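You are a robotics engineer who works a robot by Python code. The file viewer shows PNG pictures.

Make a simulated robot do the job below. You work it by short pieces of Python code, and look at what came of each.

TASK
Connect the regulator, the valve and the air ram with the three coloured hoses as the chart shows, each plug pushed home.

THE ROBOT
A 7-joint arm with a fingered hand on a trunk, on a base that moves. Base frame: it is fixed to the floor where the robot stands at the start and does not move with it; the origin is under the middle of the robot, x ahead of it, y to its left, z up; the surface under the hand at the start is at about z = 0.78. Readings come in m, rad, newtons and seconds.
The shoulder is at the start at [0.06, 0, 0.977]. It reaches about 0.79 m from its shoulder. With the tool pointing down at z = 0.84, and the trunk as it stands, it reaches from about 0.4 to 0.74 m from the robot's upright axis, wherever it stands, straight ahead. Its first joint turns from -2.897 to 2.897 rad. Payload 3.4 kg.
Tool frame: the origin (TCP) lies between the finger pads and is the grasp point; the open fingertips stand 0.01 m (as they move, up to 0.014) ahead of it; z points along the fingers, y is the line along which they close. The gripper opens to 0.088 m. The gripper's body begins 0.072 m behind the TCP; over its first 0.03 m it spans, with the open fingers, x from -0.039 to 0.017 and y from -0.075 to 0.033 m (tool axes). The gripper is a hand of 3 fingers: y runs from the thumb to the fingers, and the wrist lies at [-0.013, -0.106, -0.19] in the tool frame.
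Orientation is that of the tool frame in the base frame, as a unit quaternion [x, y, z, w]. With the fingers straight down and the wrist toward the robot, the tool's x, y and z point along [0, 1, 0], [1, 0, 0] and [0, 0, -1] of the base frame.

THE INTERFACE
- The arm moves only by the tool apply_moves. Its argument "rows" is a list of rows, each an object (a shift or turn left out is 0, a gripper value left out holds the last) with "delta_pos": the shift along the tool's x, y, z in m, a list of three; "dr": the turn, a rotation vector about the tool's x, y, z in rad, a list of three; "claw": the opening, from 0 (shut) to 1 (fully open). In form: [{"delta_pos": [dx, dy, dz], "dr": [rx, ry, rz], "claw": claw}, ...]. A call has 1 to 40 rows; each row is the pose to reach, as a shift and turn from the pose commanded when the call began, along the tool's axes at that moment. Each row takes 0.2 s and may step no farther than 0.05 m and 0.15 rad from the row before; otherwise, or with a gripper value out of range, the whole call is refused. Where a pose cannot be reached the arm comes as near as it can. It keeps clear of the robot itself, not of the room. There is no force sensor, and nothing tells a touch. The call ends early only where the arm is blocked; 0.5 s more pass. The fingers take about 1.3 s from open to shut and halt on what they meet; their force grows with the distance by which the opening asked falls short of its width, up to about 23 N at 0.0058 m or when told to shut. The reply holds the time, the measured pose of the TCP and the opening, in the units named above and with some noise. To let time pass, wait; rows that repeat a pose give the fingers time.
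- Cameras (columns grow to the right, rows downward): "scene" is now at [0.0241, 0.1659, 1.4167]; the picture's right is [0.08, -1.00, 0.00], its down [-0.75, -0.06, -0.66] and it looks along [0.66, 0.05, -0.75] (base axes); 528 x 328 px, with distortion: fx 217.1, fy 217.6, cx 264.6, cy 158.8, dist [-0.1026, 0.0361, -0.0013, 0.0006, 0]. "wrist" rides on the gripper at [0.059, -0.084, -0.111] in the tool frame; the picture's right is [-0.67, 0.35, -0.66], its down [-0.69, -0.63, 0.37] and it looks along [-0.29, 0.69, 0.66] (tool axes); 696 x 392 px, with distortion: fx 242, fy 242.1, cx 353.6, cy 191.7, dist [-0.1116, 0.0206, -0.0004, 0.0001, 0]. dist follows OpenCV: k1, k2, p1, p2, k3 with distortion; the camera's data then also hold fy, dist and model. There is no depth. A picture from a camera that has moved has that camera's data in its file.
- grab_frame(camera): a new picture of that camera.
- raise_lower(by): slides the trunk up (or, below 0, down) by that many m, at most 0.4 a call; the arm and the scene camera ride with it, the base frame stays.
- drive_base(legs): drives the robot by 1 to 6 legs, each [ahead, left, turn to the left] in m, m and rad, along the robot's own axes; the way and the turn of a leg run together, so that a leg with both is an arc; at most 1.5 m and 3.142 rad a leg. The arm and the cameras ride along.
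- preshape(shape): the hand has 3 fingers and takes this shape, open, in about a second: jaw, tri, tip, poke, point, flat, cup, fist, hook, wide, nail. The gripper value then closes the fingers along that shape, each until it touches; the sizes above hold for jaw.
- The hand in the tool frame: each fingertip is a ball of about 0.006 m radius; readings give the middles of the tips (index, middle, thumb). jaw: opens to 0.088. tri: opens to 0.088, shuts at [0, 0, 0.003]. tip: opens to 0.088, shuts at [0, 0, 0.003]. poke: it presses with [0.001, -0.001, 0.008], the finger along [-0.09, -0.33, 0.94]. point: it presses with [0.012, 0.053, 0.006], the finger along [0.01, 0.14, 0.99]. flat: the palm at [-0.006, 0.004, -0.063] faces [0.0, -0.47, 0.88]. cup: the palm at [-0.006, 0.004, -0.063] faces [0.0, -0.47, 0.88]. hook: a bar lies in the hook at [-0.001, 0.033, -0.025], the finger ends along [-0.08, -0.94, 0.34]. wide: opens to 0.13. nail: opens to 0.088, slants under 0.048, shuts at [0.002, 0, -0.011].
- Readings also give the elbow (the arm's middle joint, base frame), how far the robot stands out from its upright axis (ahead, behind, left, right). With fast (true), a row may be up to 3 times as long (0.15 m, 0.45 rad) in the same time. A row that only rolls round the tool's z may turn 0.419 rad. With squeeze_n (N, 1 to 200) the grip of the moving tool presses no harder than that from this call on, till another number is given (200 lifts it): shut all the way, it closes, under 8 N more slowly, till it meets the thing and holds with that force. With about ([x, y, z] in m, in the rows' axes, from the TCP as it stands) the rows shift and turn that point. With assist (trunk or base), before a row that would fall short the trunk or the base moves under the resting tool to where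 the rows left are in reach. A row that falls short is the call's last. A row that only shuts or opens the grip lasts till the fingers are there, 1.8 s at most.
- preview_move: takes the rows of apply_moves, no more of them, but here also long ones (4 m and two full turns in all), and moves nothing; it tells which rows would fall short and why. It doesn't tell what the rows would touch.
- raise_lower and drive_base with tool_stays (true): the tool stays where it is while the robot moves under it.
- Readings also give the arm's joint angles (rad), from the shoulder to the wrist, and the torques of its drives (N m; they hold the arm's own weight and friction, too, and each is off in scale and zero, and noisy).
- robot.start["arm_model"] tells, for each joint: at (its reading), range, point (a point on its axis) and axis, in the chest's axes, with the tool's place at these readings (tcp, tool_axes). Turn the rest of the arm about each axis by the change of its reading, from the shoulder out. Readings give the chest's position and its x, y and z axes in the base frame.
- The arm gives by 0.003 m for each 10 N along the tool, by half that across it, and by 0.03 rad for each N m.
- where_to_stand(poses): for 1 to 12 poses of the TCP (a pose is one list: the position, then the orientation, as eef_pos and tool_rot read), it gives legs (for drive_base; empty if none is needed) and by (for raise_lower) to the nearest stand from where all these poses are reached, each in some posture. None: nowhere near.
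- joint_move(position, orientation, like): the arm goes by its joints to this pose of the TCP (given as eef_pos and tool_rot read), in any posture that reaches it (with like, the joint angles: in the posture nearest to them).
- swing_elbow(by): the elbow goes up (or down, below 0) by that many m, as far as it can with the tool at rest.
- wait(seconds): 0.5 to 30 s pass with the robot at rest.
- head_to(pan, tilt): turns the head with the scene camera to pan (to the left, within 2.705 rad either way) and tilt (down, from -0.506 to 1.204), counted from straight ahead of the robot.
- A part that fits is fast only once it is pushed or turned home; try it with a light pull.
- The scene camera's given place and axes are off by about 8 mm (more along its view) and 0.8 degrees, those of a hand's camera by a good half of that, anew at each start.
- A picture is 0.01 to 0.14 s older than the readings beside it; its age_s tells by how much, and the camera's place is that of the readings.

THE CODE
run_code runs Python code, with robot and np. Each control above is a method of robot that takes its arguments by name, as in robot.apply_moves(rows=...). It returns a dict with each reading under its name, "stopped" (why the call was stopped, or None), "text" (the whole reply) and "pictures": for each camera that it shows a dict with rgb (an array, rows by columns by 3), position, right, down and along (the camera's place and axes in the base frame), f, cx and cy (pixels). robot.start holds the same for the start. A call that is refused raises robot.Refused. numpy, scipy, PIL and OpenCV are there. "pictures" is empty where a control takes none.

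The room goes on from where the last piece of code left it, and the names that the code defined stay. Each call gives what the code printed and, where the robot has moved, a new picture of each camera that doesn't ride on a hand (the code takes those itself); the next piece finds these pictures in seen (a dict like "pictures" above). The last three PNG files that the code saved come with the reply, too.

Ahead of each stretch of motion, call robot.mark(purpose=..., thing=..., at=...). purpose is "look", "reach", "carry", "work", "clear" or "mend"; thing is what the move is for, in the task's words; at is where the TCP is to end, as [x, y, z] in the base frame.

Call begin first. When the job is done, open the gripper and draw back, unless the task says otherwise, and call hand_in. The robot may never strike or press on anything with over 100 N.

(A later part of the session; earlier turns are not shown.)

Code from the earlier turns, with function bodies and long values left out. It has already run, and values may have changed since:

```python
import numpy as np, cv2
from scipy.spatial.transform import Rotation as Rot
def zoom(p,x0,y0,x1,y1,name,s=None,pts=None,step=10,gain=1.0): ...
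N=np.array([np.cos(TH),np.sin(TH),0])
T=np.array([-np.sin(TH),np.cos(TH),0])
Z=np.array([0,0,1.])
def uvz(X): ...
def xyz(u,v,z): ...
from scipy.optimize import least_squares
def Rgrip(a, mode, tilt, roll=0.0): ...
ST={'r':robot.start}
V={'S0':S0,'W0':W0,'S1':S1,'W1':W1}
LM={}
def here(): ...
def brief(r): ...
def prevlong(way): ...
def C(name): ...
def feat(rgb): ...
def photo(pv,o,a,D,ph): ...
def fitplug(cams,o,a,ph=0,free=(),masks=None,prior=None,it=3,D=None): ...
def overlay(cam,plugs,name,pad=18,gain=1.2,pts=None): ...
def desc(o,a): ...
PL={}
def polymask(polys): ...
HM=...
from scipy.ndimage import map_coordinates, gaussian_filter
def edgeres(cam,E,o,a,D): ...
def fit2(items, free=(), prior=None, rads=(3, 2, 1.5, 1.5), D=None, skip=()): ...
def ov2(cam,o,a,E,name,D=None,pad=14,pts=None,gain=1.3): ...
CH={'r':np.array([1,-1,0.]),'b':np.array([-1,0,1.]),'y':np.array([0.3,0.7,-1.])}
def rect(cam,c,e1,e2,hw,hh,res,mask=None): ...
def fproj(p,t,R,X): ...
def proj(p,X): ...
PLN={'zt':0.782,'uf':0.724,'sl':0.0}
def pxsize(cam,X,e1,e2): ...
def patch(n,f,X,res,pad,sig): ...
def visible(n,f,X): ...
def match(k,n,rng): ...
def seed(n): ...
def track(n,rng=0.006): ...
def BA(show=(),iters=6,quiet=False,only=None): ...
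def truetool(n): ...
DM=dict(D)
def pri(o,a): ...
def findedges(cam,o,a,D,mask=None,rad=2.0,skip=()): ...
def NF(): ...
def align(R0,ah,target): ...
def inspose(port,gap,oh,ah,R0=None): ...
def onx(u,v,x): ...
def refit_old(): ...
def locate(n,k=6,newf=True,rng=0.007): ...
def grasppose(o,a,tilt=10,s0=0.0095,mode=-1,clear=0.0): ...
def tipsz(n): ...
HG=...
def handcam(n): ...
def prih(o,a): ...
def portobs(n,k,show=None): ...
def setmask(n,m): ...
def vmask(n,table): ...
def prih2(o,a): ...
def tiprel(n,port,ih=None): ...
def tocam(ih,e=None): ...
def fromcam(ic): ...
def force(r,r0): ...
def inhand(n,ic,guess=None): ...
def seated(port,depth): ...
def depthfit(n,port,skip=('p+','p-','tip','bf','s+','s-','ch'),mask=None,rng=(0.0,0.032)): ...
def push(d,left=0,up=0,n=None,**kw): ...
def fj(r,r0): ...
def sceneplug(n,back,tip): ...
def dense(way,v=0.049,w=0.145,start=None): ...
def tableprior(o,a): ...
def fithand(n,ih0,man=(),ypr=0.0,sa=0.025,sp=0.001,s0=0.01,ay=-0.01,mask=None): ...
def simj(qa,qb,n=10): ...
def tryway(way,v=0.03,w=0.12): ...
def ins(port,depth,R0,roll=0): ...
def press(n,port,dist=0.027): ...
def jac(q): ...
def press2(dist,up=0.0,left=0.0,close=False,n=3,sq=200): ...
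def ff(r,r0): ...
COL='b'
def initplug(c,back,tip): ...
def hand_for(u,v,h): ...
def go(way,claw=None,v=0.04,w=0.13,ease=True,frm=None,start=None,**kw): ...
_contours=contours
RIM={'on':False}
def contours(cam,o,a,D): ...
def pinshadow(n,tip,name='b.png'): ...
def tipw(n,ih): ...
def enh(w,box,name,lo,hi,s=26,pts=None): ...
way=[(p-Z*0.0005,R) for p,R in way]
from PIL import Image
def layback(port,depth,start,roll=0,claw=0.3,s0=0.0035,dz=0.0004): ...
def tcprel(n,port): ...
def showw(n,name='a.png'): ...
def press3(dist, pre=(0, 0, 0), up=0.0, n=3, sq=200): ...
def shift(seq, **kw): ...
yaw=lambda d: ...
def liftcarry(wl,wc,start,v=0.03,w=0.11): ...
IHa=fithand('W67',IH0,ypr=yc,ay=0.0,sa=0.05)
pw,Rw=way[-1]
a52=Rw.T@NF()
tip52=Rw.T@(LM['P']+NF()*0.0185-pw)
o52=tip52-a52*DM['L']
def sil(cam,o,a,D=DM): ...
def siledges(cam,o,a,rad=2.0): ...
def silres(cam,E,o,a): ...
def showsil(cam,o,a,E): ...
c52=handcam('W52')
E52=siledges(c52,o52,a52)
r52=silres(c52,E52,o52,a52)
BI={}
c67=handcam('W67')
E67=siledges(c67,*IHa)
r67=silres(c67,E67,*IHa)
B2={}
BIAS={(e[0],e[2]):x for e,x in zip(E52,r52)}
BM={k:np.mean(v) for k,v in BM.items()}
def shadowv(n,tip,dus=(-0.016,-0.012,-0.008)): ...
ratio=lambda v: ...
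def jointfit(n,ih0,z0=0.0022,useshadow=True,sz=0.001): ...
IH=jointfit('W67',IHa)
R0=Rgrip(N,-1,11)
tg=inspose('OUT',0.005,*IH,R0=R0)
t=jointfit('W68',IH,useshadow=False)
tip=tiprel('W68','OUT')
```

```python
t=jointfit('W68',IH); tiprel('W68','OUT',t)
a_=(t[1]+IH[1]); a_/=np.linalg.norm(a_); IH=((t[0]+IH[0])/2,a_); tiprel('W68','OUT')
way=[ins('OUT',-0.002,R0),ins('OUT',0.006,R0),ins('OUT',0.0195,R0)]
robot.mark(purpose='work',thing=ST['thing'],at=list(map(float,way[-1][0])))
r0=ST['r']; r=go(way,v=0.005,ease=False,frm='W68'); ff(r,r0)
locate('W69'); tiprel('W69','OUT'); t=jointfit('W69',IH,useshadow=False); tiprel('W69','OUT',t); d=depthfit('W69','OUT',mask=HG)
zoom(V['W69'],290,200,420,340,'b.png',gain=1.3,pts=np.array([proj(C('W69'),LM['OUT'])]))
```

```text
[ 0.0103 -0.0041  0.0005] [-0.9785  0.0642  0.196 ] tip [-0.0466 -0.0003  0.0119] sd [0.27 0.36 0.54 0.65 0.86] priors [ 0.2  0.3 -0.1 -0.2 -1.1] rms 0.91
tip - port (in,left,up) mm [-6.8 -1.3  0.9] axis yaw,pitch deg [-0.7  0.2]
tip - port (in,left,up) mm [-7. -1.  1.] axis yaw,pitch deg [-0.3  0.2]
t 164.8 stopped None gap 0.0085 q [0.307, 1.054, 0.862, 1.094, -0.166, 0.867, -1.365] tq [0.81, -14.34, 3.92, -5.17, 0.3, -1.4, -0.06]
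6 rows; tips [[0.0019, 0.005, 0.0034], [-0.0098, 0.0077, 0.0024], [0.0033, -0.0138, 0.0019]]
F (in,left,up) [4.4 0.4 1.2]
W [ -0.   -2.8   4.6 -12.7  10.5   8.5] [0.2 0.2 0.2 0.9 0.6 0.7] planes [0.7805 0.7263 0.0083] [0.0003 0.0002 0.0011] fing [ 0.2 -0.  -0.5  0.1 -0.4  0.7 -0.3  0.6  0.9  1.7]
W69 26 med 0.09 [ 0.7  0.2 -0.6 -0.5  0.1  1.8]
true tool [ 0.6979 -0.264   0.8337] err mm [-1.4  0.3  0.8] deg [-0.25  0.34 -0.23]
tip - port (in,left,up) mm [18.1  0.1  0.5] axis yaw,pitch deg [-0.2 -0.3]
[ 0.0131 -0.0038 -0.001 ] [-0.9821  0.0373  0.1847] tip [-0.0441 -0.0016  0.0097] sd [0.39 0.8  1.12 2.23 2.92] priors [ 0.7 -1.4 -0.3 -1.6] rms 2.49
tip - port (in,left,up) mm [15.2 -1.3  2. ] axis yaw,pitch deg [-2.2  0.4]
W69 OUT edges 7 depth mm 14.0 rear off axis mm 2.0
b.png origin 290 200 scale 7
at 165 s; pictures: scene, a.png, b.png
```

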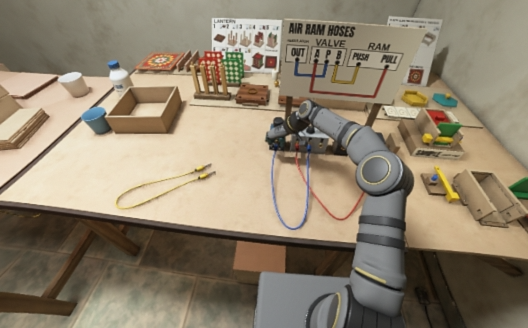

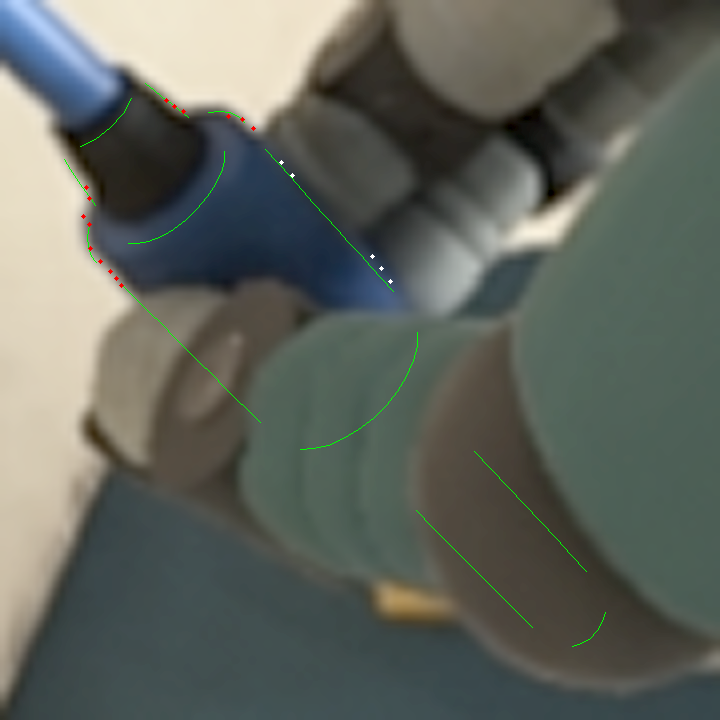

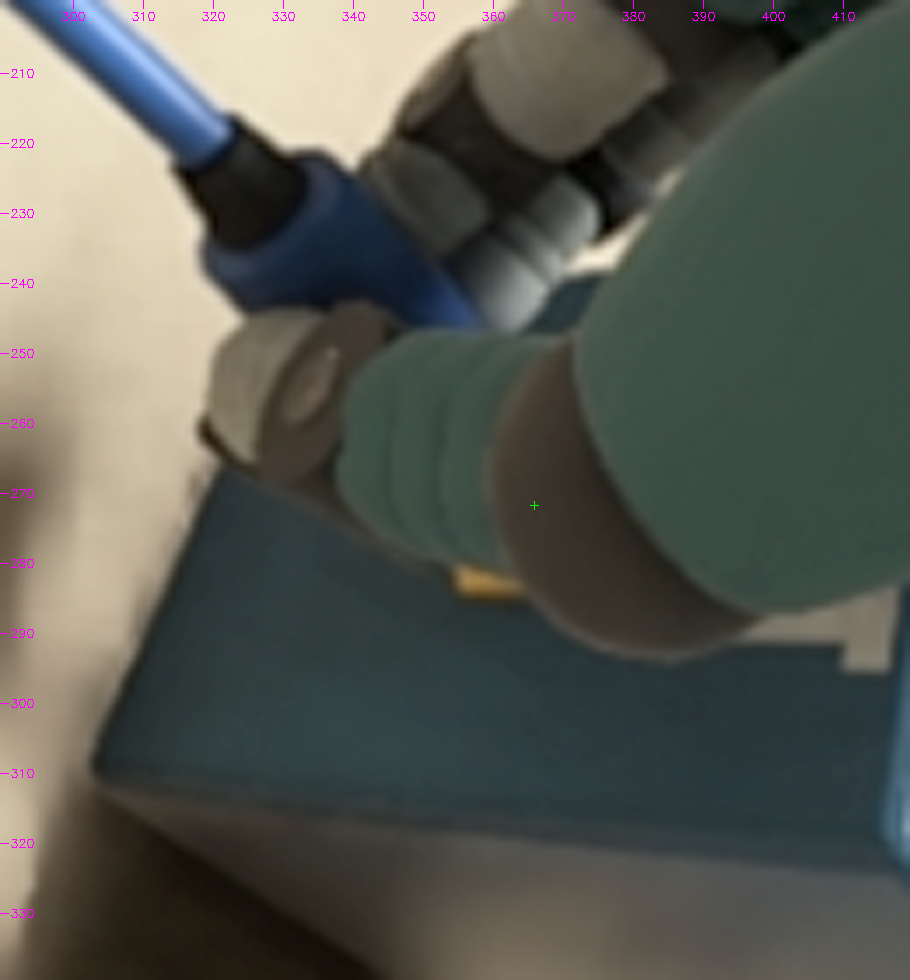

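```python
ST['thing']='blue hose plug in regulator port OUT'
rb=layback('OUT',0.014,way[-1],roll=-3,claw=0.27,s0=-0.007,dz=-0.0003)
locate('W70'); tcprel('W70','OUT'); d=depthfit('W70','OUT',skip=('p+','p-','tip'),mask=HM); showw('W70'); ov2(C('W70'),*ST['fit'],ST['E'],'b.png',pad=40)
```

```text
every row is in reach
t 168.7 stopped None gap 0.025 q [0.599, 0.824, 0.937, 1.958, -0.389, -0.278, -1.679] tq [-0.07, -8.98, 3.66, -3.18, 0.03, -0.64, 0.03]
W [  0.   -2.8   4.6 -12.8  10.5   8.5] [0.2 0.2 0.2 0.9 0.6 0.7] planes [0.7806 0.7263 0.0084] [0.0003 0.0002 0.0011] fing [ 0.2 -0.  -0.5  0.1 -0.4  0.7 -0.4  0.6  0.8  1.7]
W70 8 med 0.13 [-0.3 -0.4  0.3  0.5  0.2 -1.1]
true tool [ 0.6742 -0.2648  0.8326] err mm [0.3 2.6 0.8] deg [ 0.24  0.1  -0.06]
TCP - port (in,left,up) mm [-53.5   2.7   2. ]
   index [-53.1  21.4  -4.8]
   middle [-46.6  19.4   7.2]
   thumb [-51.5 -16.1   1.7]
W70 OUT edges 7 depth mm 10.2 rear off axis mm -0.5
b.png origin 283 201 scale 6
at 169 s; pictures: scene, a.png, b.png
```

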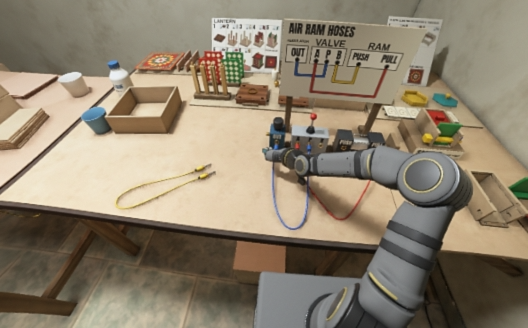

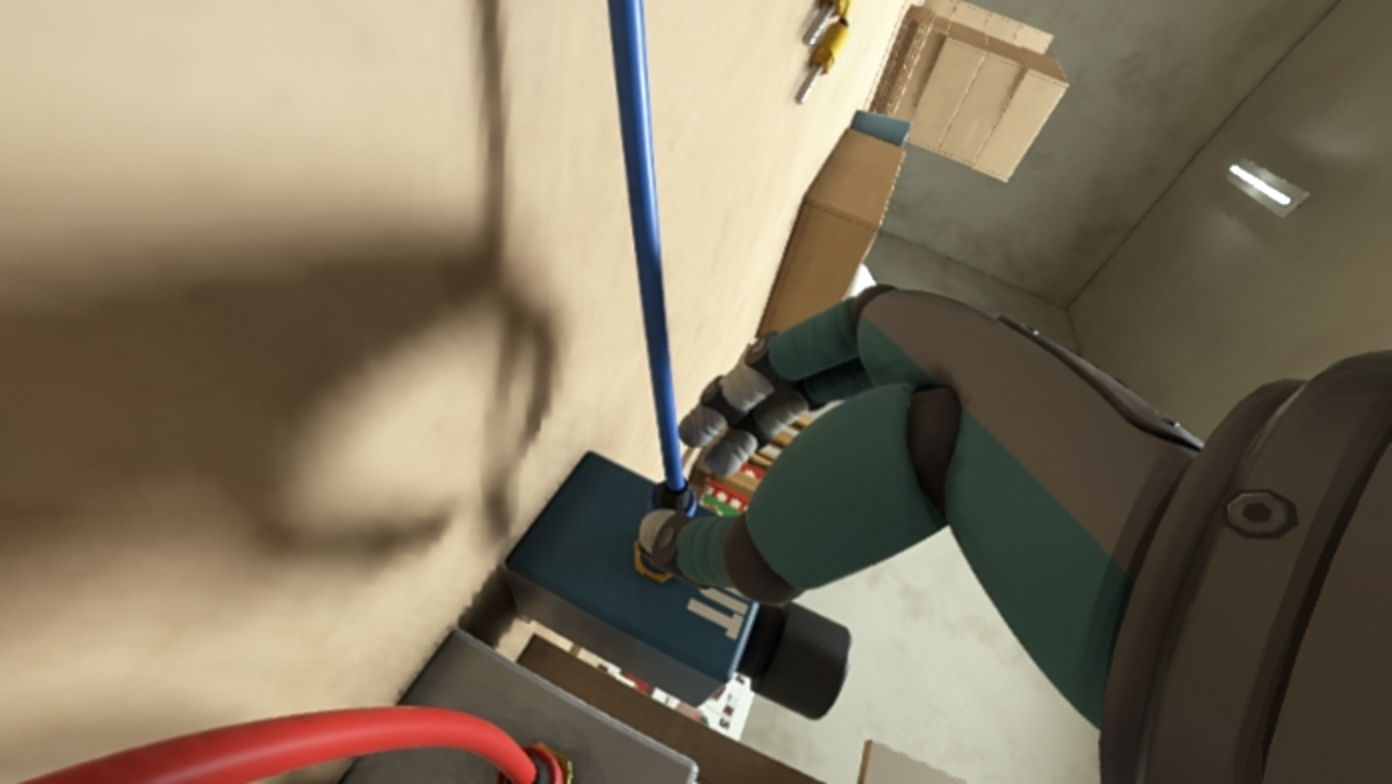

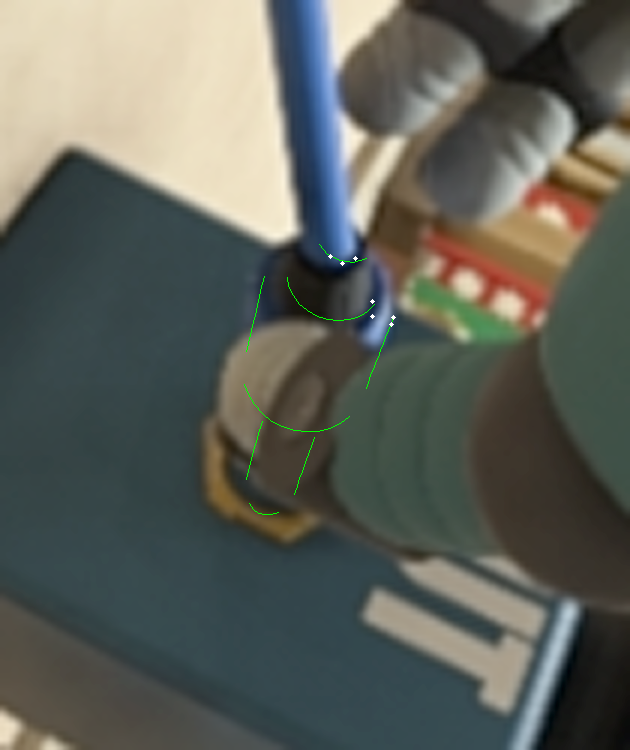

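```python
robot.mark(purpose='work',thing=ST['thing'],at=list(map(float,LM['OUT']-NF()*0.037+Z*0.001)))
d0=(-0.001,-0.0027,-0.001)
r=shift([(d0,0.2),(d0,0.0)],squeeze_n=14); ff(r,rb)
locate('W71'); v_=tcprel('W71','OUT'); zoom(V['W71'],290,190,400,320,'b.png',gain=1.3,pts=np.array([proj(C('W71'),LM['OUT'])]))
```

```text
t 170.4 stopped None gap 0.0001 q [0.611, 0.824, 0.942, 1.965, -0.396, -0.279, -1.677] tq [1.63, -9.0, 2.83, -3.93, 0.06, -0.62, 0.0]
[[0.0067, 0.0055, 0.004], [-0.0097, 0.0041, 0.0029], [0.0005, -0.0091, 0.003]]
F (in,left,up) [ 0.3 -2.7  0.4]
W [ -0.   -2.9   4.6 -12.7  10.5   8.5] [0.2 0.2 0.2 0.9 0.6 0.7] planes [0.7805 0.7263 0.0084] [0.0003 0.0002 0.0011] fing [ 0.2 -0.  -0.5  0.1 -0.4  0.7 -0.3  0.7  0.9  1.7]
W71 9 med 0.19 [ 0.5  0.2 -0.7 -1.1  0.1 -0.3]
TCP - port (in,left,up) mm [-55.6   0.8   1.3]
   index [-55.8   5.9  -6.7]
   middle [-48.    5.2   7.8]
   thumb [-53.3  -8.4  -0.2]
b.png origin 290 190 scale 7
at 170 s; pictures: scene, b.png
```

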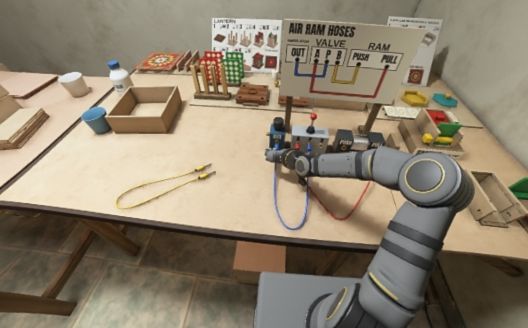

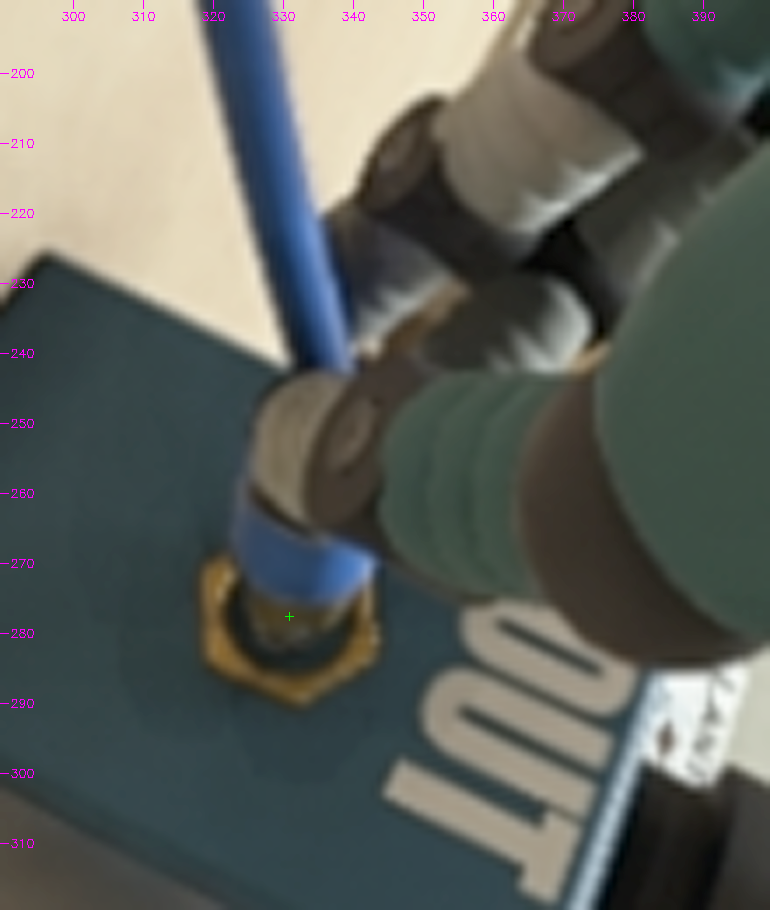

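```python
def frontcheck(ns,port,name='a.png'):
    ims=[]
    for n in ns:
        c=C(n); u0,v0=proj(c,LM[port]); x0,y0=int(u0-25),int(v0-30); s=10
        im=cv2.resize(V[n]['rgb'][y0:y0+50,x0:x0+50],None,fx=s,fy=s,interpolation=cv2.INTER_CUBIC); im=(255*(im/255.)**(1/1.5)).astype(np.uint8); im2=im.copy()
        for dd,col in ((0.018,(255,0,0)),(0.028,(0,255,0))):
            cs=contours(c,*seated(port,dd),DM)
            cv2.polylines(im2,[((proj(c,cs['bf'])-[x0,y0]+.5)*s).astype(np.int32)],False,col,1)
        ims.append(np.vstack([im,im2]))
    Image.fromarray(np.hstack(ims)).save(name)
r=press2(0.026,up=-0.0005,left=-0.0005,n=5,sq=200)
locate('W72'); tcprel('W72','OUT'); frontcheck(['W71','W72'],'OUT')
```

```text
t 172.1 stopped None gap 0.0001 q [0.583, 0.88, 0.935, 1.868, -0.426, -0.218, -1.672] tq [3.64, -11.06, 2.08, -9.56, 0.06, -2.55, -0.31]
[[0.0059, 0.0069, 0.0056], [-0.0092, -0.0014, -0.0002], [0.0006, -0.0069, 0.0025]]
F (in,left,up) [15. -2.  0.]
W [ -0.   -2.8   4.7 -12.7  10.6   8.4] [0.2 0.2 0.2 0.9 0.6 0.6] planes [0.7805 0.7263 0.0083] [0.0003 0.0002 0.0011] fing [ 0.2 -0.  -0.5  0.1 -0.3  0.7 -0.3  0.7  0.9  1.7]
W72 8 med 0.21 [-0.2  1.1  0.3  0.8 -2.9  1.4]
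TCP - port (in,left,up) mm [-37.2   2.1   1.5]
   index [-35.7   8.6  -6.8]
   middle [-32.5   1.1   9.5]
   thumb [-35.4  -4.9   0. ]
at 172 s; pictures: scene, a.png
```

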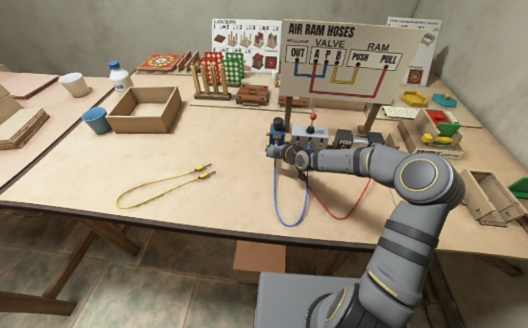

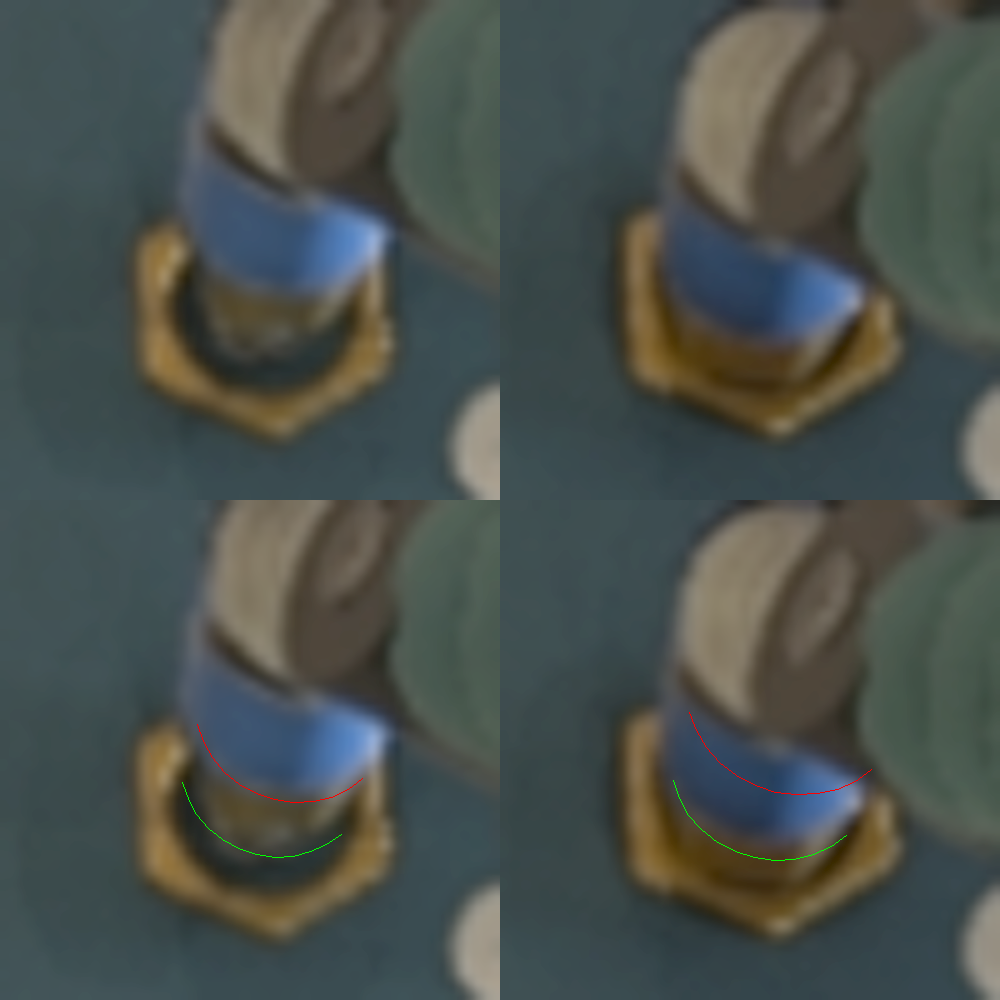

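```python
r=press2(0.004,left=-0.001,n=2,sq=200)
locate('W73'); tcprel('W73','OUT'); frontcheck(['W72','W73'],'OUT')
```

```text
t 173.1 stopped None gap 0.0001 q [0.592, 0.895, 0.942, 1.854, -0.442, -0.202, -1.672] tq [3.14, -11.43, 2.67, -11.38, -0.1, -3.38, -0.42]
[[0.0058, 0.0092, 0.0047], [-0.0082, -0.0042, -0.0008], [0.0028, -0.005, 0.0011]]
F (in,left,up) [21.8  0.9 -0.9]
W [ -0.   -2.8   4.7 -12.5  10.5   8.3] [0.2 0.2 0.2 0.8 0.6 0.6] planes [0.7805 0.7263 0.0082] [0.0003 0.0002 0.0011] fing [ 0.3 -0.  -0.4  0.1 -0.3  0.7 -0.3  0.7  0.9  1.7]
W73 6 med 0.13 [ 0.3  0.6  0.3  0.3 -1.  -1.1]
TCP - port (in,left,up) mm [-35.4  -2.8   1.7]
   index [-34.6   6.   -6.2]
   middle [-31.6  -6.7   9.2]
   thumb [-36.  -8.  -1.]
at 173 s; pictures: scene, a.png
```

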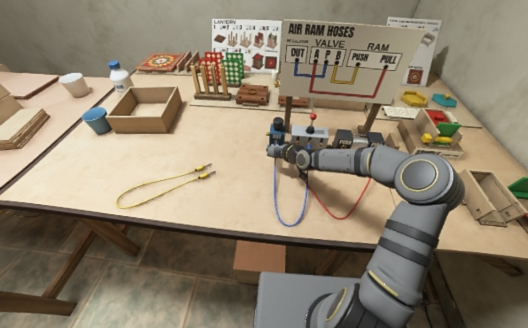

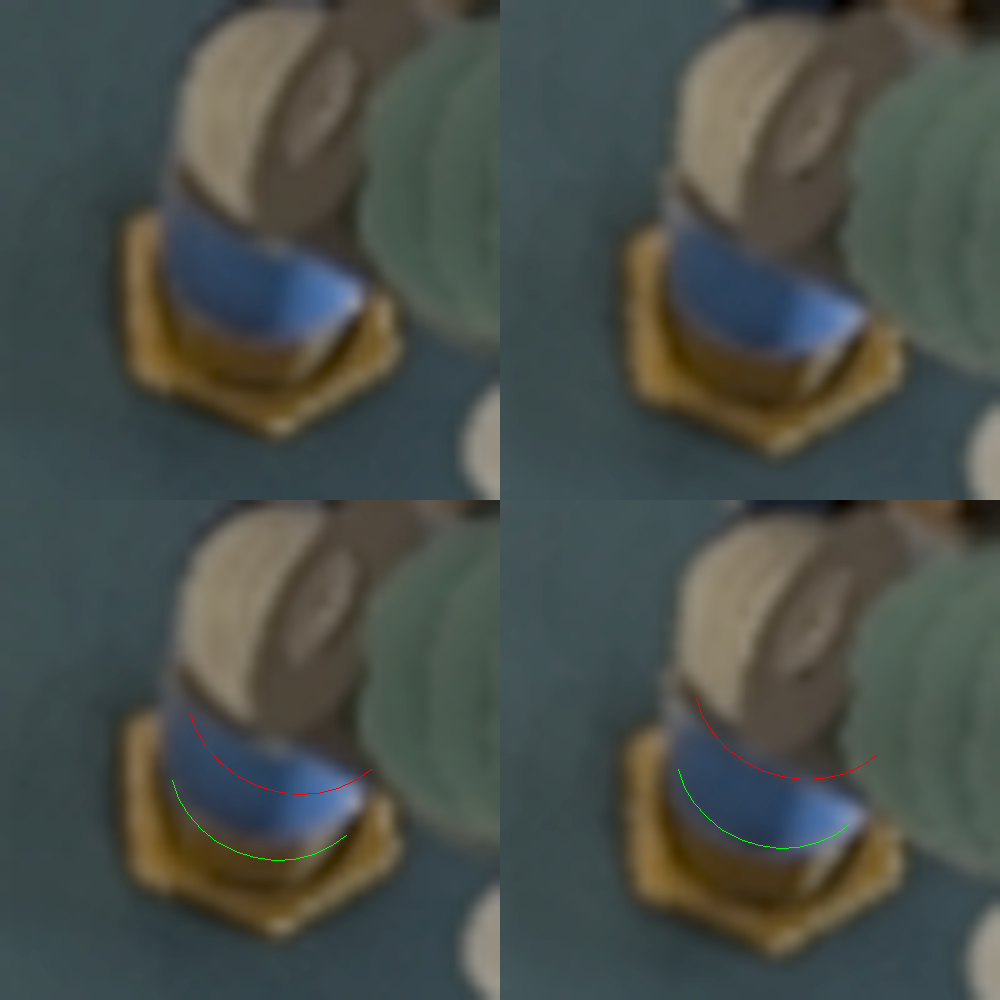

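```python
def liftoff(port,back=0.024,up=0.036,tilt=44,droll=0):
    p,R=here(); f=lambda x:list(map(float,x)); nf=NF()
    Rn=Rot.from_rotvec(T*np.radians(58-tilt)).as_matrix()@R
    seq=[(-0.004,0,0.15,0),(-0.009,0.001,0.3,0),(-0.014,0.008,0.34,0.15),(-0.020,0.022,0.34,0.55),(-back,up,0.34,1.0)]
    rv=Rot.from_matrix(R.T@Rn).as_rotvec()
    rows=[{'delta_pos':f(R.T@(nf*a+Z*b)),'dr':f(rv*k),'claw':c} for a,b,c,k in seq]
    print('z tool after',uvz(Rn[:,2]))
    t=robot.preview_move(rows=rows)['text']; assert t.startswith('every'),t
    robot.mark(purpose='clear',thing=ST['thing'],at=f(p-nf*back+Z*up))
    r=robot.apply_moves(rows=rows,squeeze_n=12); ST['r']=r; ST.pop('tgt',None); brief(r); return r
p,R=here(); print(uvz(R[:,2]),uvz((Rot.from_rotvec(T*np.radians(14)).as_matrix()@R)[:,2]))
assert (Rot.from_rotvec(T*np.radians(14)).as_matrix()@R)[2,2]<R[2,2]
r=liftoff('OUT')
locate('W74'); d=depthfit('W74','OUT',skip=('p+','p-','tip'),mask=HM); ov2(C('W74'),*ST['fit'],ST['E'],'b.png',pad=50); showw('W74')
```

```text
[ 0.8427 -0.0291 -0.5376] [ 0.6877 -0.0291 -0.7255]
z tool after [ 0.6877 -0.0291 -0.7255]
t 174.7 stopped None gap 0.0312 q [0.648, 0.794, 1.063, 1.777, -0.346, 0.164, -1.548] tq [-0.01, -8.9, 4.2, -3.64, 0.27, -0.43, 0.1]
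W [ -0.1  -2.8   4.7 -12.5  10.5   8.2] [0.2 0.2 0.2 0.8 0.6 0.6] planes [0.7805 0.7263 0.0081] [0.0003 0.0002 0.0011] fing [ 0.3  0.  -0.4  0.2 -0.3  0.7 -0.3  0.7  0.9  1.7]
W74 20 med 0.08 [ 0.4  0.2 -0.6 -1.4 -3.7 -0.1]
W74 OUT edges 48 depth mm 29.1 rear off axis mm 0.2
b.png origin 243 183 scale 5
at 175 s; pictures: scene, b.png, a.png
```

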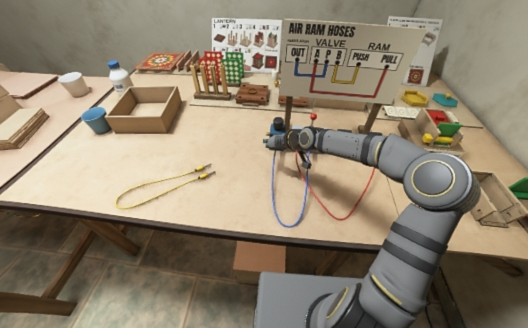

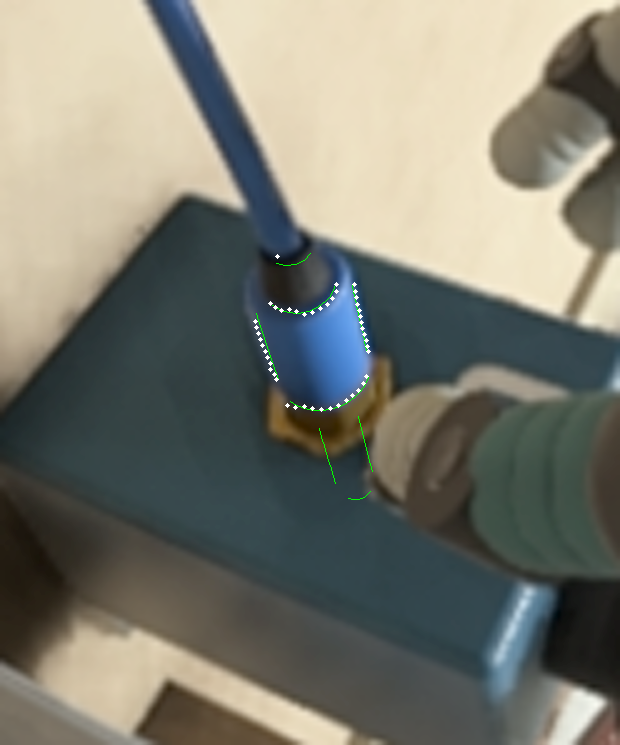

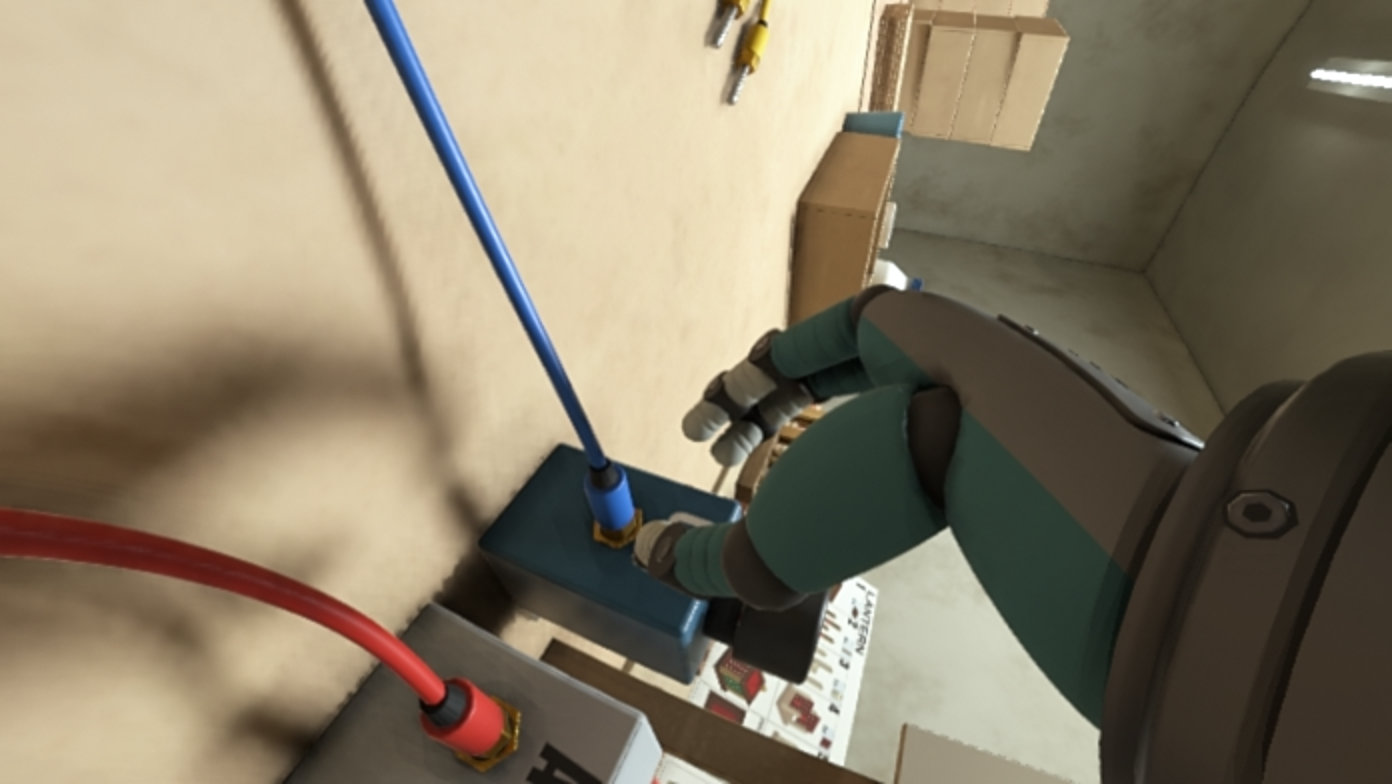

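```python
COL='y'; print(CH)
for k in ('y1','y2'):
    o,a=PL[k]
    O,A,D,Es,s,cov=fit2([(o,a,[(C('W67'),HM),(C('W68'),HM),(C('W74'),HM)])],prior=tableprior,rads=(3,2,1.5)); print(k,desc(o,a),'->',desc(O[0],A[0]),np.sqrt(np.diag(cov)).round(2),[len(e) for e in Es[0]])
    ov2(C('W67'),O[0],A[0],Es[0][0],'a.png' if k=='y1' else 'b.png'); PL[k+'f']=(O[0],A[0])
o,a=PL['y2f']; g,Rg=grasppose(o,a,s0=0.010,clear=0.001)
p0,R0=truetool('W74')
w2=(xyz(0.64,-0.22,0.895),Rgrip(yaw(-8),-1,28))
w3=(xyz(0.585,-0.09,0.885),Rgrip(yaw(-38),-1,14))
w4=(g+Z*0.06,Rg)
print(tryway([w2,w3,w4],v=0.04,w=0.13))
pe,Re=inspose('PUSH',0.033,*IH,R0=Rgrip(N,-1,11))
prevlong([w2,w3,w4,(g,Rg),(g+Z*0.08,Rg),(xyz(0.6,-0.3,0.89),Rgrip(yaw(-50),-1,10)),(xyz(0.62,-0.48,0.88),Rgrip(yaw(-20),-1,10)),(pe,Re),ins('PUSH',0.02,Rgrip(N,-1,11))])
```

```text
{'r': array([ 1., -1.,  0.]), 'b': array([-1.,  0.,  1.]), 'y': array([ 0.3,  0.7, -1. ])}
y1 o [0.5925 0.0226 0.7895] yaw -53.4 pitch -2.0 -> o [0.5914 0.0218 0.7903] yaw -51.5 pitch -6.4 [0.62 1.53 0.59 0.62 0.4 ] [55, 54, 54]
a.png origin 350 36 scale 12
y2 o [ 0.559  -0.0007  0.7895] yaw -57.6 pitch -2.0 -> o [ 0.5586 -0.0047  0.7923] yaw -56.4 pitch -8.0 [0.43 0.81 0.37 0.38 0.29] [45, 45, 12]
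b.png origin 331 17 scale 12
(10, 'every row is in reach')
every row is in reach
fingertips at the last pose, as now bent (base frame): [[0.84, -0.172, 0.83], [0.853, -0.166, 0.832], [0.859, -0.21, 0.832]]
at 175 s; pictures: scene, a.png, b.png
```

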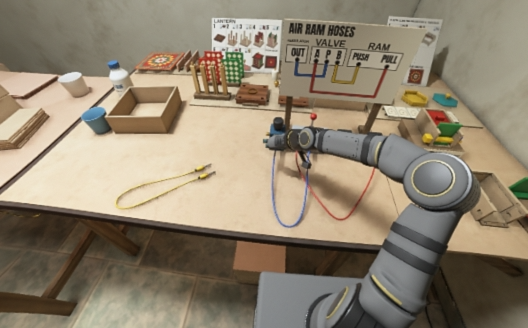

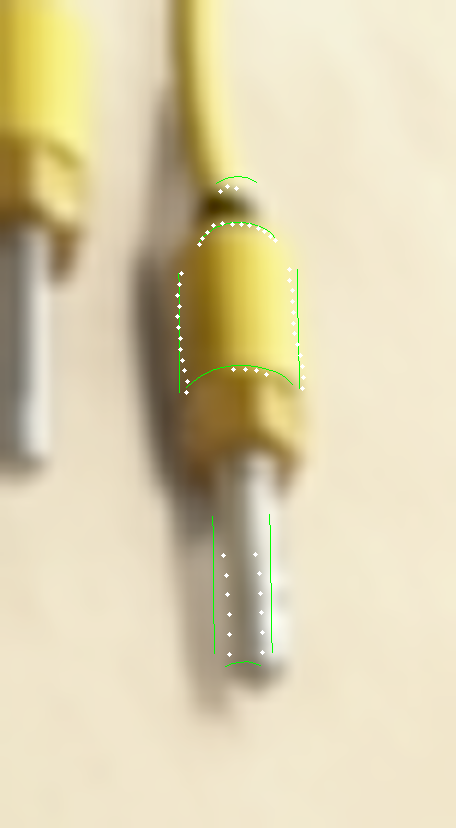

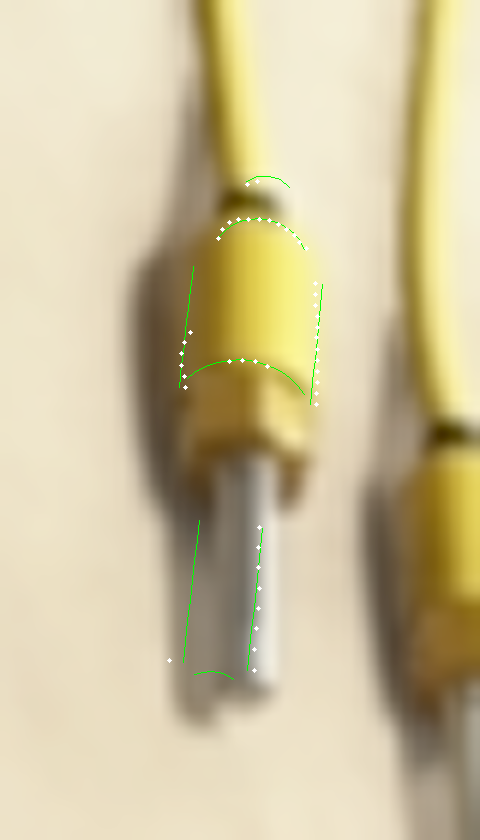

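```python
o,a=PL['y2']; g,Rg=grasppose(o,a,s0=0.010,clear=0.001); w4=(g+Z*0.06,Rg)
ST['thing']='yellow hose, first plug'
robot.mark(purpose='reach',thing=ST['thing'],at=list(map(float,g)))
r=go([w2,w3,w4],claw=0.32,v=0.04,w=0.13,frm='W74')
locate('W75'); showw('W75','b.png')
RIM['on']=False
O,A,D,Es,s,cov=fit2([(o,a,[(C('W75'),HM)])],prior=tableprior,rads=(5,4,3,2,1.5),skip=('p+','p-'))
print(desc(O[0],A[0]),np.sqrt(np.diag(cov)).round(2),len(Es[0][0])); ov2(C('W75'),O[0],A[0],Es[0][0],'a.png',pad=25)
```

```text
t 178.1 stopped None gap 0.0293 q [-0.953, 0.775, -0.108, 1.225, -0.457, 0.618, 0.586] tq [0.47, -13.8, -0.62, -4.88, -0.07, -0.3, 0.07]
11 rows; tips [[0.0053, 0.0205, 0.0034], [-0.0086, 0.0201, 0.0023], [0.0, -0.0213, 0.002]]
W [ -0.   -2.8   4.8 -12.3  10.5   8.2] [0.2 0.2 0.2 0.8 0.6 0.6] planes [0.7805 0.7263 0.008 ] [0.0003 0.0002 0.0011] fing [ 0.2  0.  -0.5  0.2 -0.3  0.7 -0.3  0.7  0.8  1.8]
W75 34 med 0.07 [ 0.7 -0.4  0.1 -0.1 -0.6  0.3]
true tool [ 0.5643 -0.0099  0.8507] err mm [ 0.2 -1.2 -0.4] deg [ 0.06  0.23 -0.02]
o [ 0.558  -0.002   0.7906] yaw -52.8 pitch -4.6 [0.57 0.15 0.8  0.76 0.92] 45
a.png origin 242 208 scale 8
at 178 s; pictures: scene, b.png, a.png
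```

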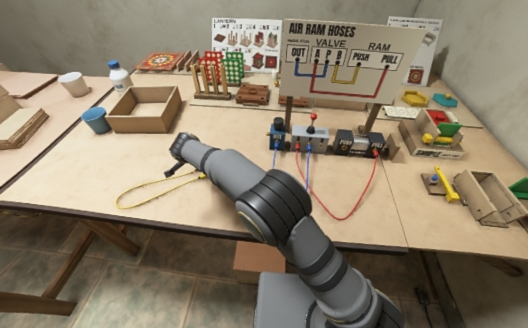

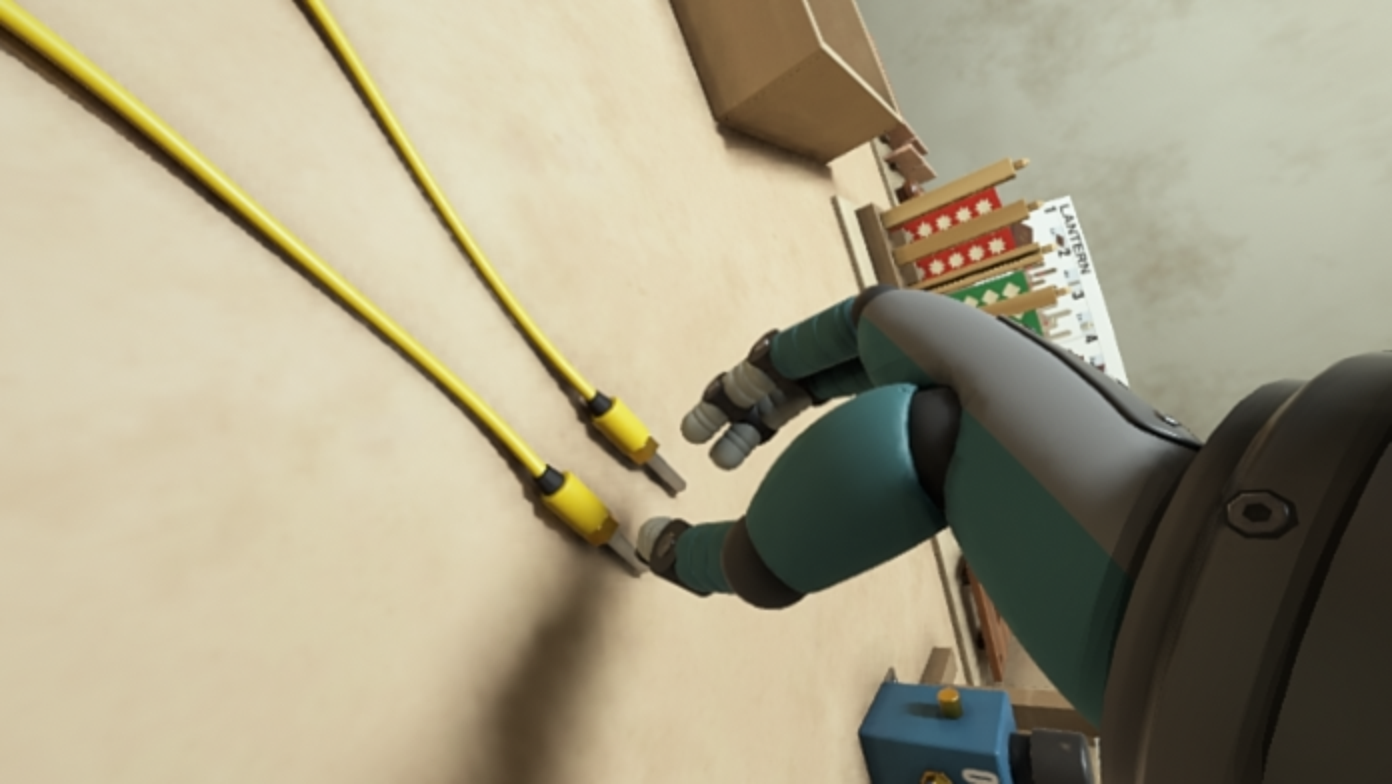

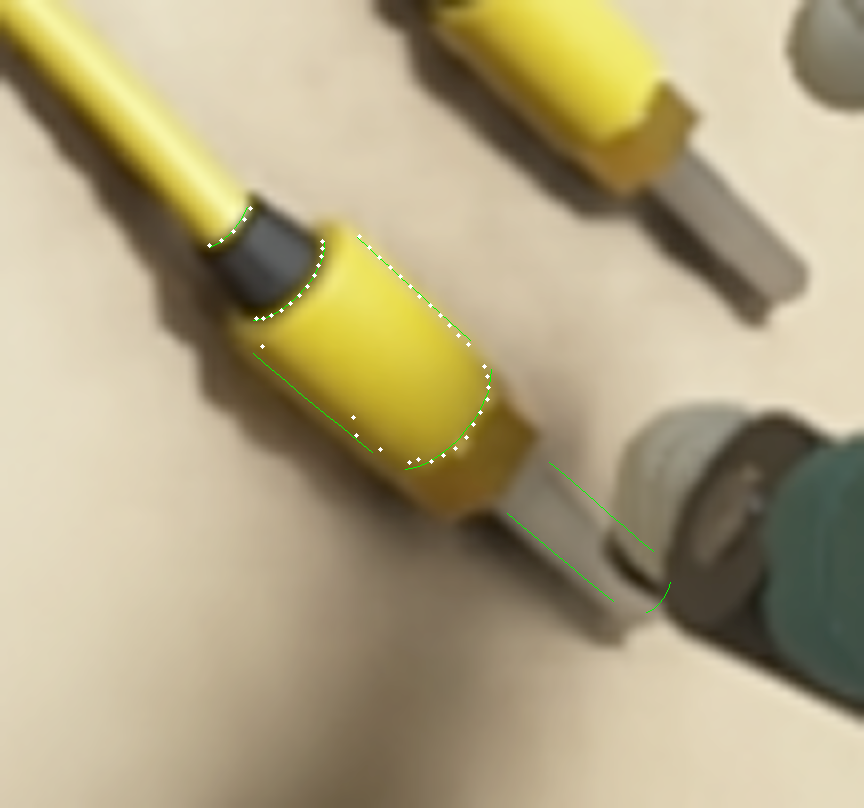

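```python
def tri(obs):
    f=lambda X:np.concatenate([proj(C(n),X).ravel()-np.array(uv) for n,uv in obs])
    s=least_squares(f,xyz(0.57,-0.02,0.79)); return s.x,s.fun
tp,e1=tri([('W75',(322.3,283.8)),('W67',(351.1,73.0))]); bk,e2=tri([('W75',(269.8,235.3)),('W67',(350.9,34.3))])
print(uvz(tp),e1.round(1),uvz(bk),e2.round(1),np.linalg.norm(tp-bk))
a2=(tp-bk)/np.linalg.norm(tp-bk); o2=bk+a2*DM['lc']; print(desc(o2,a2))
c=C('W75'); c['man']=[('p-',(310.0,266.3)),('p-',(316.5,273.5)),('tip',(322.3,285.3)),('p+',(305.5,272.3)),('p+',(315,282))]
O,A,D,Es,s,cov=fit2([(o2,a2,[(c,HM)])],prior=lambda o,a:np.r_[tableprior(o,a)[0],(a[2]-a2[2])/0.03],rads=(3,2,1.5),skip=('p+','p-','tip','s+'))
print(desc(O[0],A[0]),np.sqrt(np.diag(cov)).round(2),len(Es[0][0])); ov2(c,O[0],A[0],Es[0][0],'a.png',pad=25); c.pop('man')
```

```text
[ 0.5913 -0.0497  0.7867] [ 0.1 -0.  -0.1 -0. ] [0.5541 0.0043 0.7901] [-0.2  0.1  0.3  0.1] 0.0656222330312237
o [ 0.5588 -0.0025  0.7897] yaw -55.4 pitch -2.9
o [ 0.5581 -0.002   0.7907] yaw -54.3 pitch -4.6 [0.38 0.12 0.53 0.31 0.41] 46
a.png origin 242 208 scale 8
at 178 s; pictures: a.png
```

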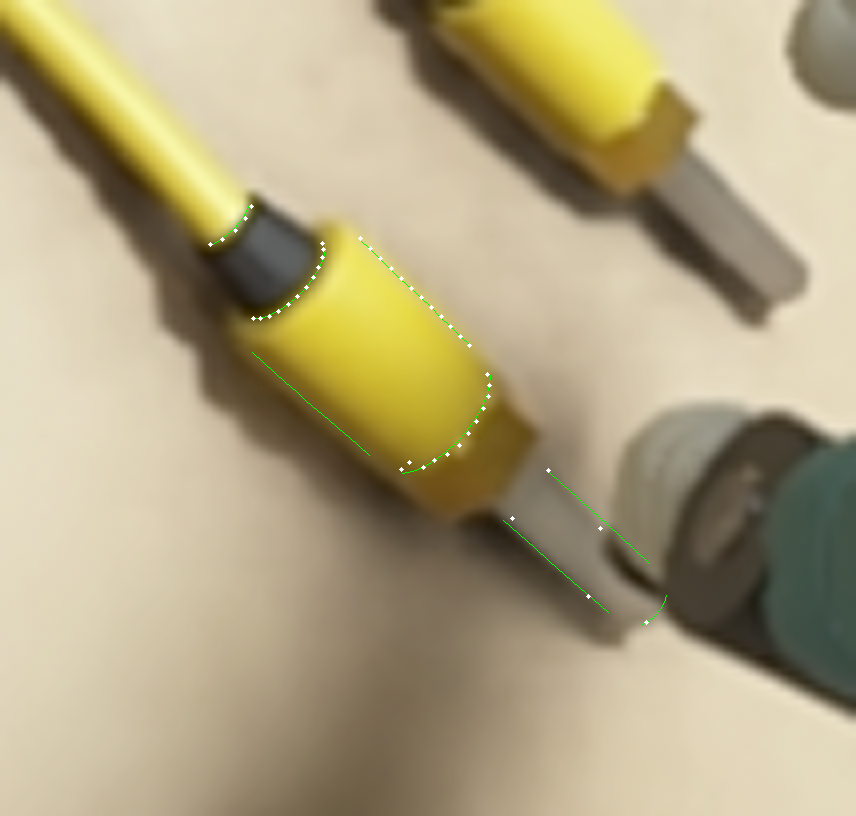

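```python
o2=xyz(0.5585,-0.0022,0.790); a2=yaw(-55)*np.cos(0.06)-Z*np.sin(0.06)
g,Rg=grasppose(o2,a2,s0=0.0105,clear=0.001); print(uvz(g))
robot.mark(purpose='reach',thing=ST['thing'],at=list(map(float,g)))
r=go([(g,Rg)],claw=0.31,v=0.018,w=0.06,frm='W75')
locate('W76'); print(tipsz('W76'))
c=C('W75'); c['man']=[('p-',(310.0,266.3)),('p-',(316.5,273.5)),('tip',(322.3,285.3)),('p+',(305.5,272.3)),('p+',(315,282))]
O,A,D,Es,s,cov=fit2([(o2,a2,[(c,HM),(C('W76'),HM)])],prior=tableprior,rads=(4,3,2,1.5),skip=('p+','p-','tip','s+')); print(desc(O[0],A[0]),np.sqrt(np.diag(cov)).round(2),[len(e) for e in Es[0]]); c.pop('man')
p,R=truetool('W76'); IHpre=(R.T@(O[0]-p),R.T@A[0]); print(IHpre)
ov2(C('W76'),O[0],A[0],Es[0][1],'a.png',pad=30)
```

```text
[ 0.5642 -0.0104  0.791 ]
t 179.5 stopped None gap 0.0283 q [-0.962, 0.862, -0.134, 1.279, -0.487, 0.468, 0.621] tq [0.05, -13.74, -0.99, -4.34, -0.04, -0.36, 0.11]
4 rows; tips [[0.005, 0.0186, 0.0032], [-0.0095, 0.019, 0.0023], [0.0012, -0.0202, 0.0018]]
W [  0.   -2.8   4.8 -12.   10.5   8.2] [0.2 0.2 0.2 0.8 0.6 0.6] planes [0.7805 0.7264 0.0078] [0.0003 0.0002 0.0011] fing [ 0.2  0.1 -0.5  0.2 -0.4  0.7 -0.4  0.7  0.8  1.8]
W76 27 med 0.11 [ 0.8 -0.1 -0.1  0.2  1.2  0.3]
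true tool [ 0.5639 -0.0116  0.7921] err mm [-0.3 -1.3  1. ] deg [-0.15  0.17 -0.04]
[7.5, 10.9, 9.7]
o [ 0.5583 -0.0019  0.7902] yaw -54.3 pitch -4.1 [0.29 0.1  0.32 0.27 0.32] [46, 29]
(array([ 0.0113,  0.001 , -0.0001]), array([-0.9696,  0.0137,  0.2445]))
a.png origin 292 186 scale 6
at 179 s; pictures: scene, a.png
```

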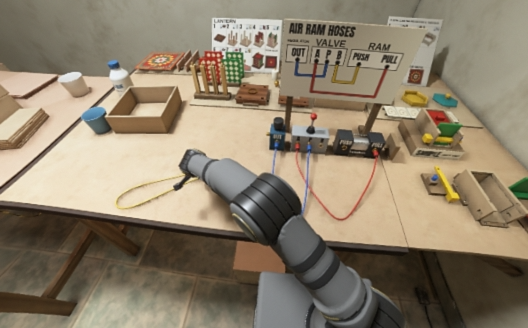

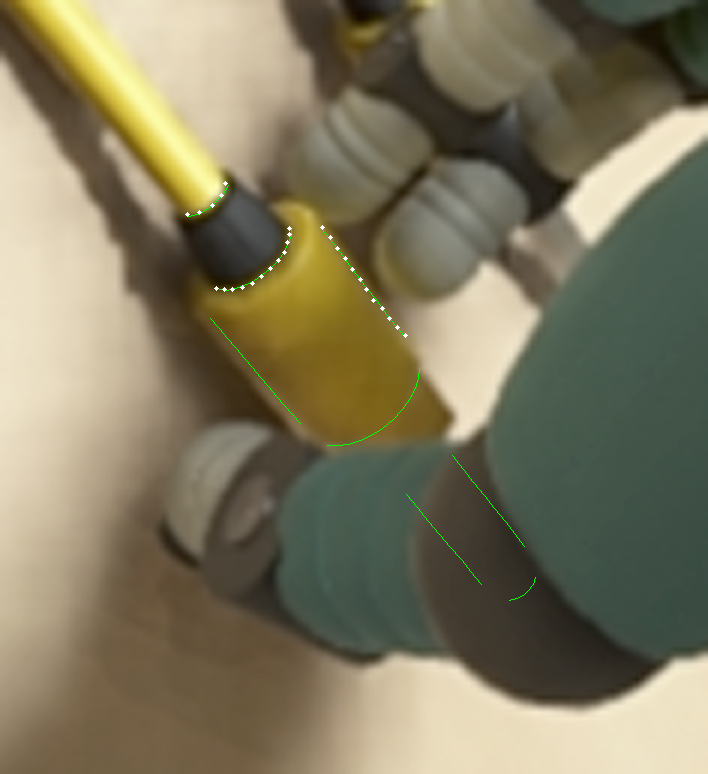

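```python
ob,ab=O[0],A[0]
d0=(0,0.0005,-0.001)
r=shift([(d0,0.26),(d0,0.0)],squeeze_n=12)
locate('W77'); print(tipsz('W77'))
p,R=truetool('W77'); IHpre=(R.T@(ob-p),R.T@ab); print(IHpre)
f=np.array(r['fingertips']); yc=((f[0,1]*0.64+f[1,1]*0.36)+f[2,1])/2; print('yc',yc)
IH=fithand('W77',IHpre,ypr=yc); IC=tocam(IH); zoom(V['W77'],300,200,420,330,'b.png',gain=1.3)
```

```text
t 181.3 stopped None gap 0.0114 q [-0.965, 0.867, -0.136, 1.274, -0.487, 0.469, 0.625] tq [0.45, -12.76, -0.76, -4.44, 0.01, -0.11, 0.05]
[[0.0048, 0.0099, 0.0033], [-0.01, 0.0102, 0.0024], [0.0006, -0.0121, 0.0022]]
W [  0.   -2.7   4.8 -11.9  10.5   8.1] [0.2 0.2 0.2 0.7 0.6 0.6] planes [0.7805 0.7264 0.0077] [0.0003 0.0002 0.001 ] fing [ 0.2  0.1 -0.5  0.2 -0.4  0.8 -0.4  0.7  0.8  1.8]
W77 26 med 0.07 [ 0.6 -0.5 -0.8  1.5 -1.   0.1]
[6.1, 9.6, 8.0]
(array([ 0.0094,  0.0005, -0.0012]), array([-0.9695,  0.0141,  0.2445]))
yc -0.001046
[ 0.0099 -0.0011 -0.0012] [-0.9713  0.0036  0.238 ] tip [-0.0466 -0.0009  0.0127] [0.44 0.59 0.8  0.75 1.14]
a.png origin 310 205 scale 8
b.png origin 300 200 scale 7
at 181 s; pictures: scene, a.png, b.png
```

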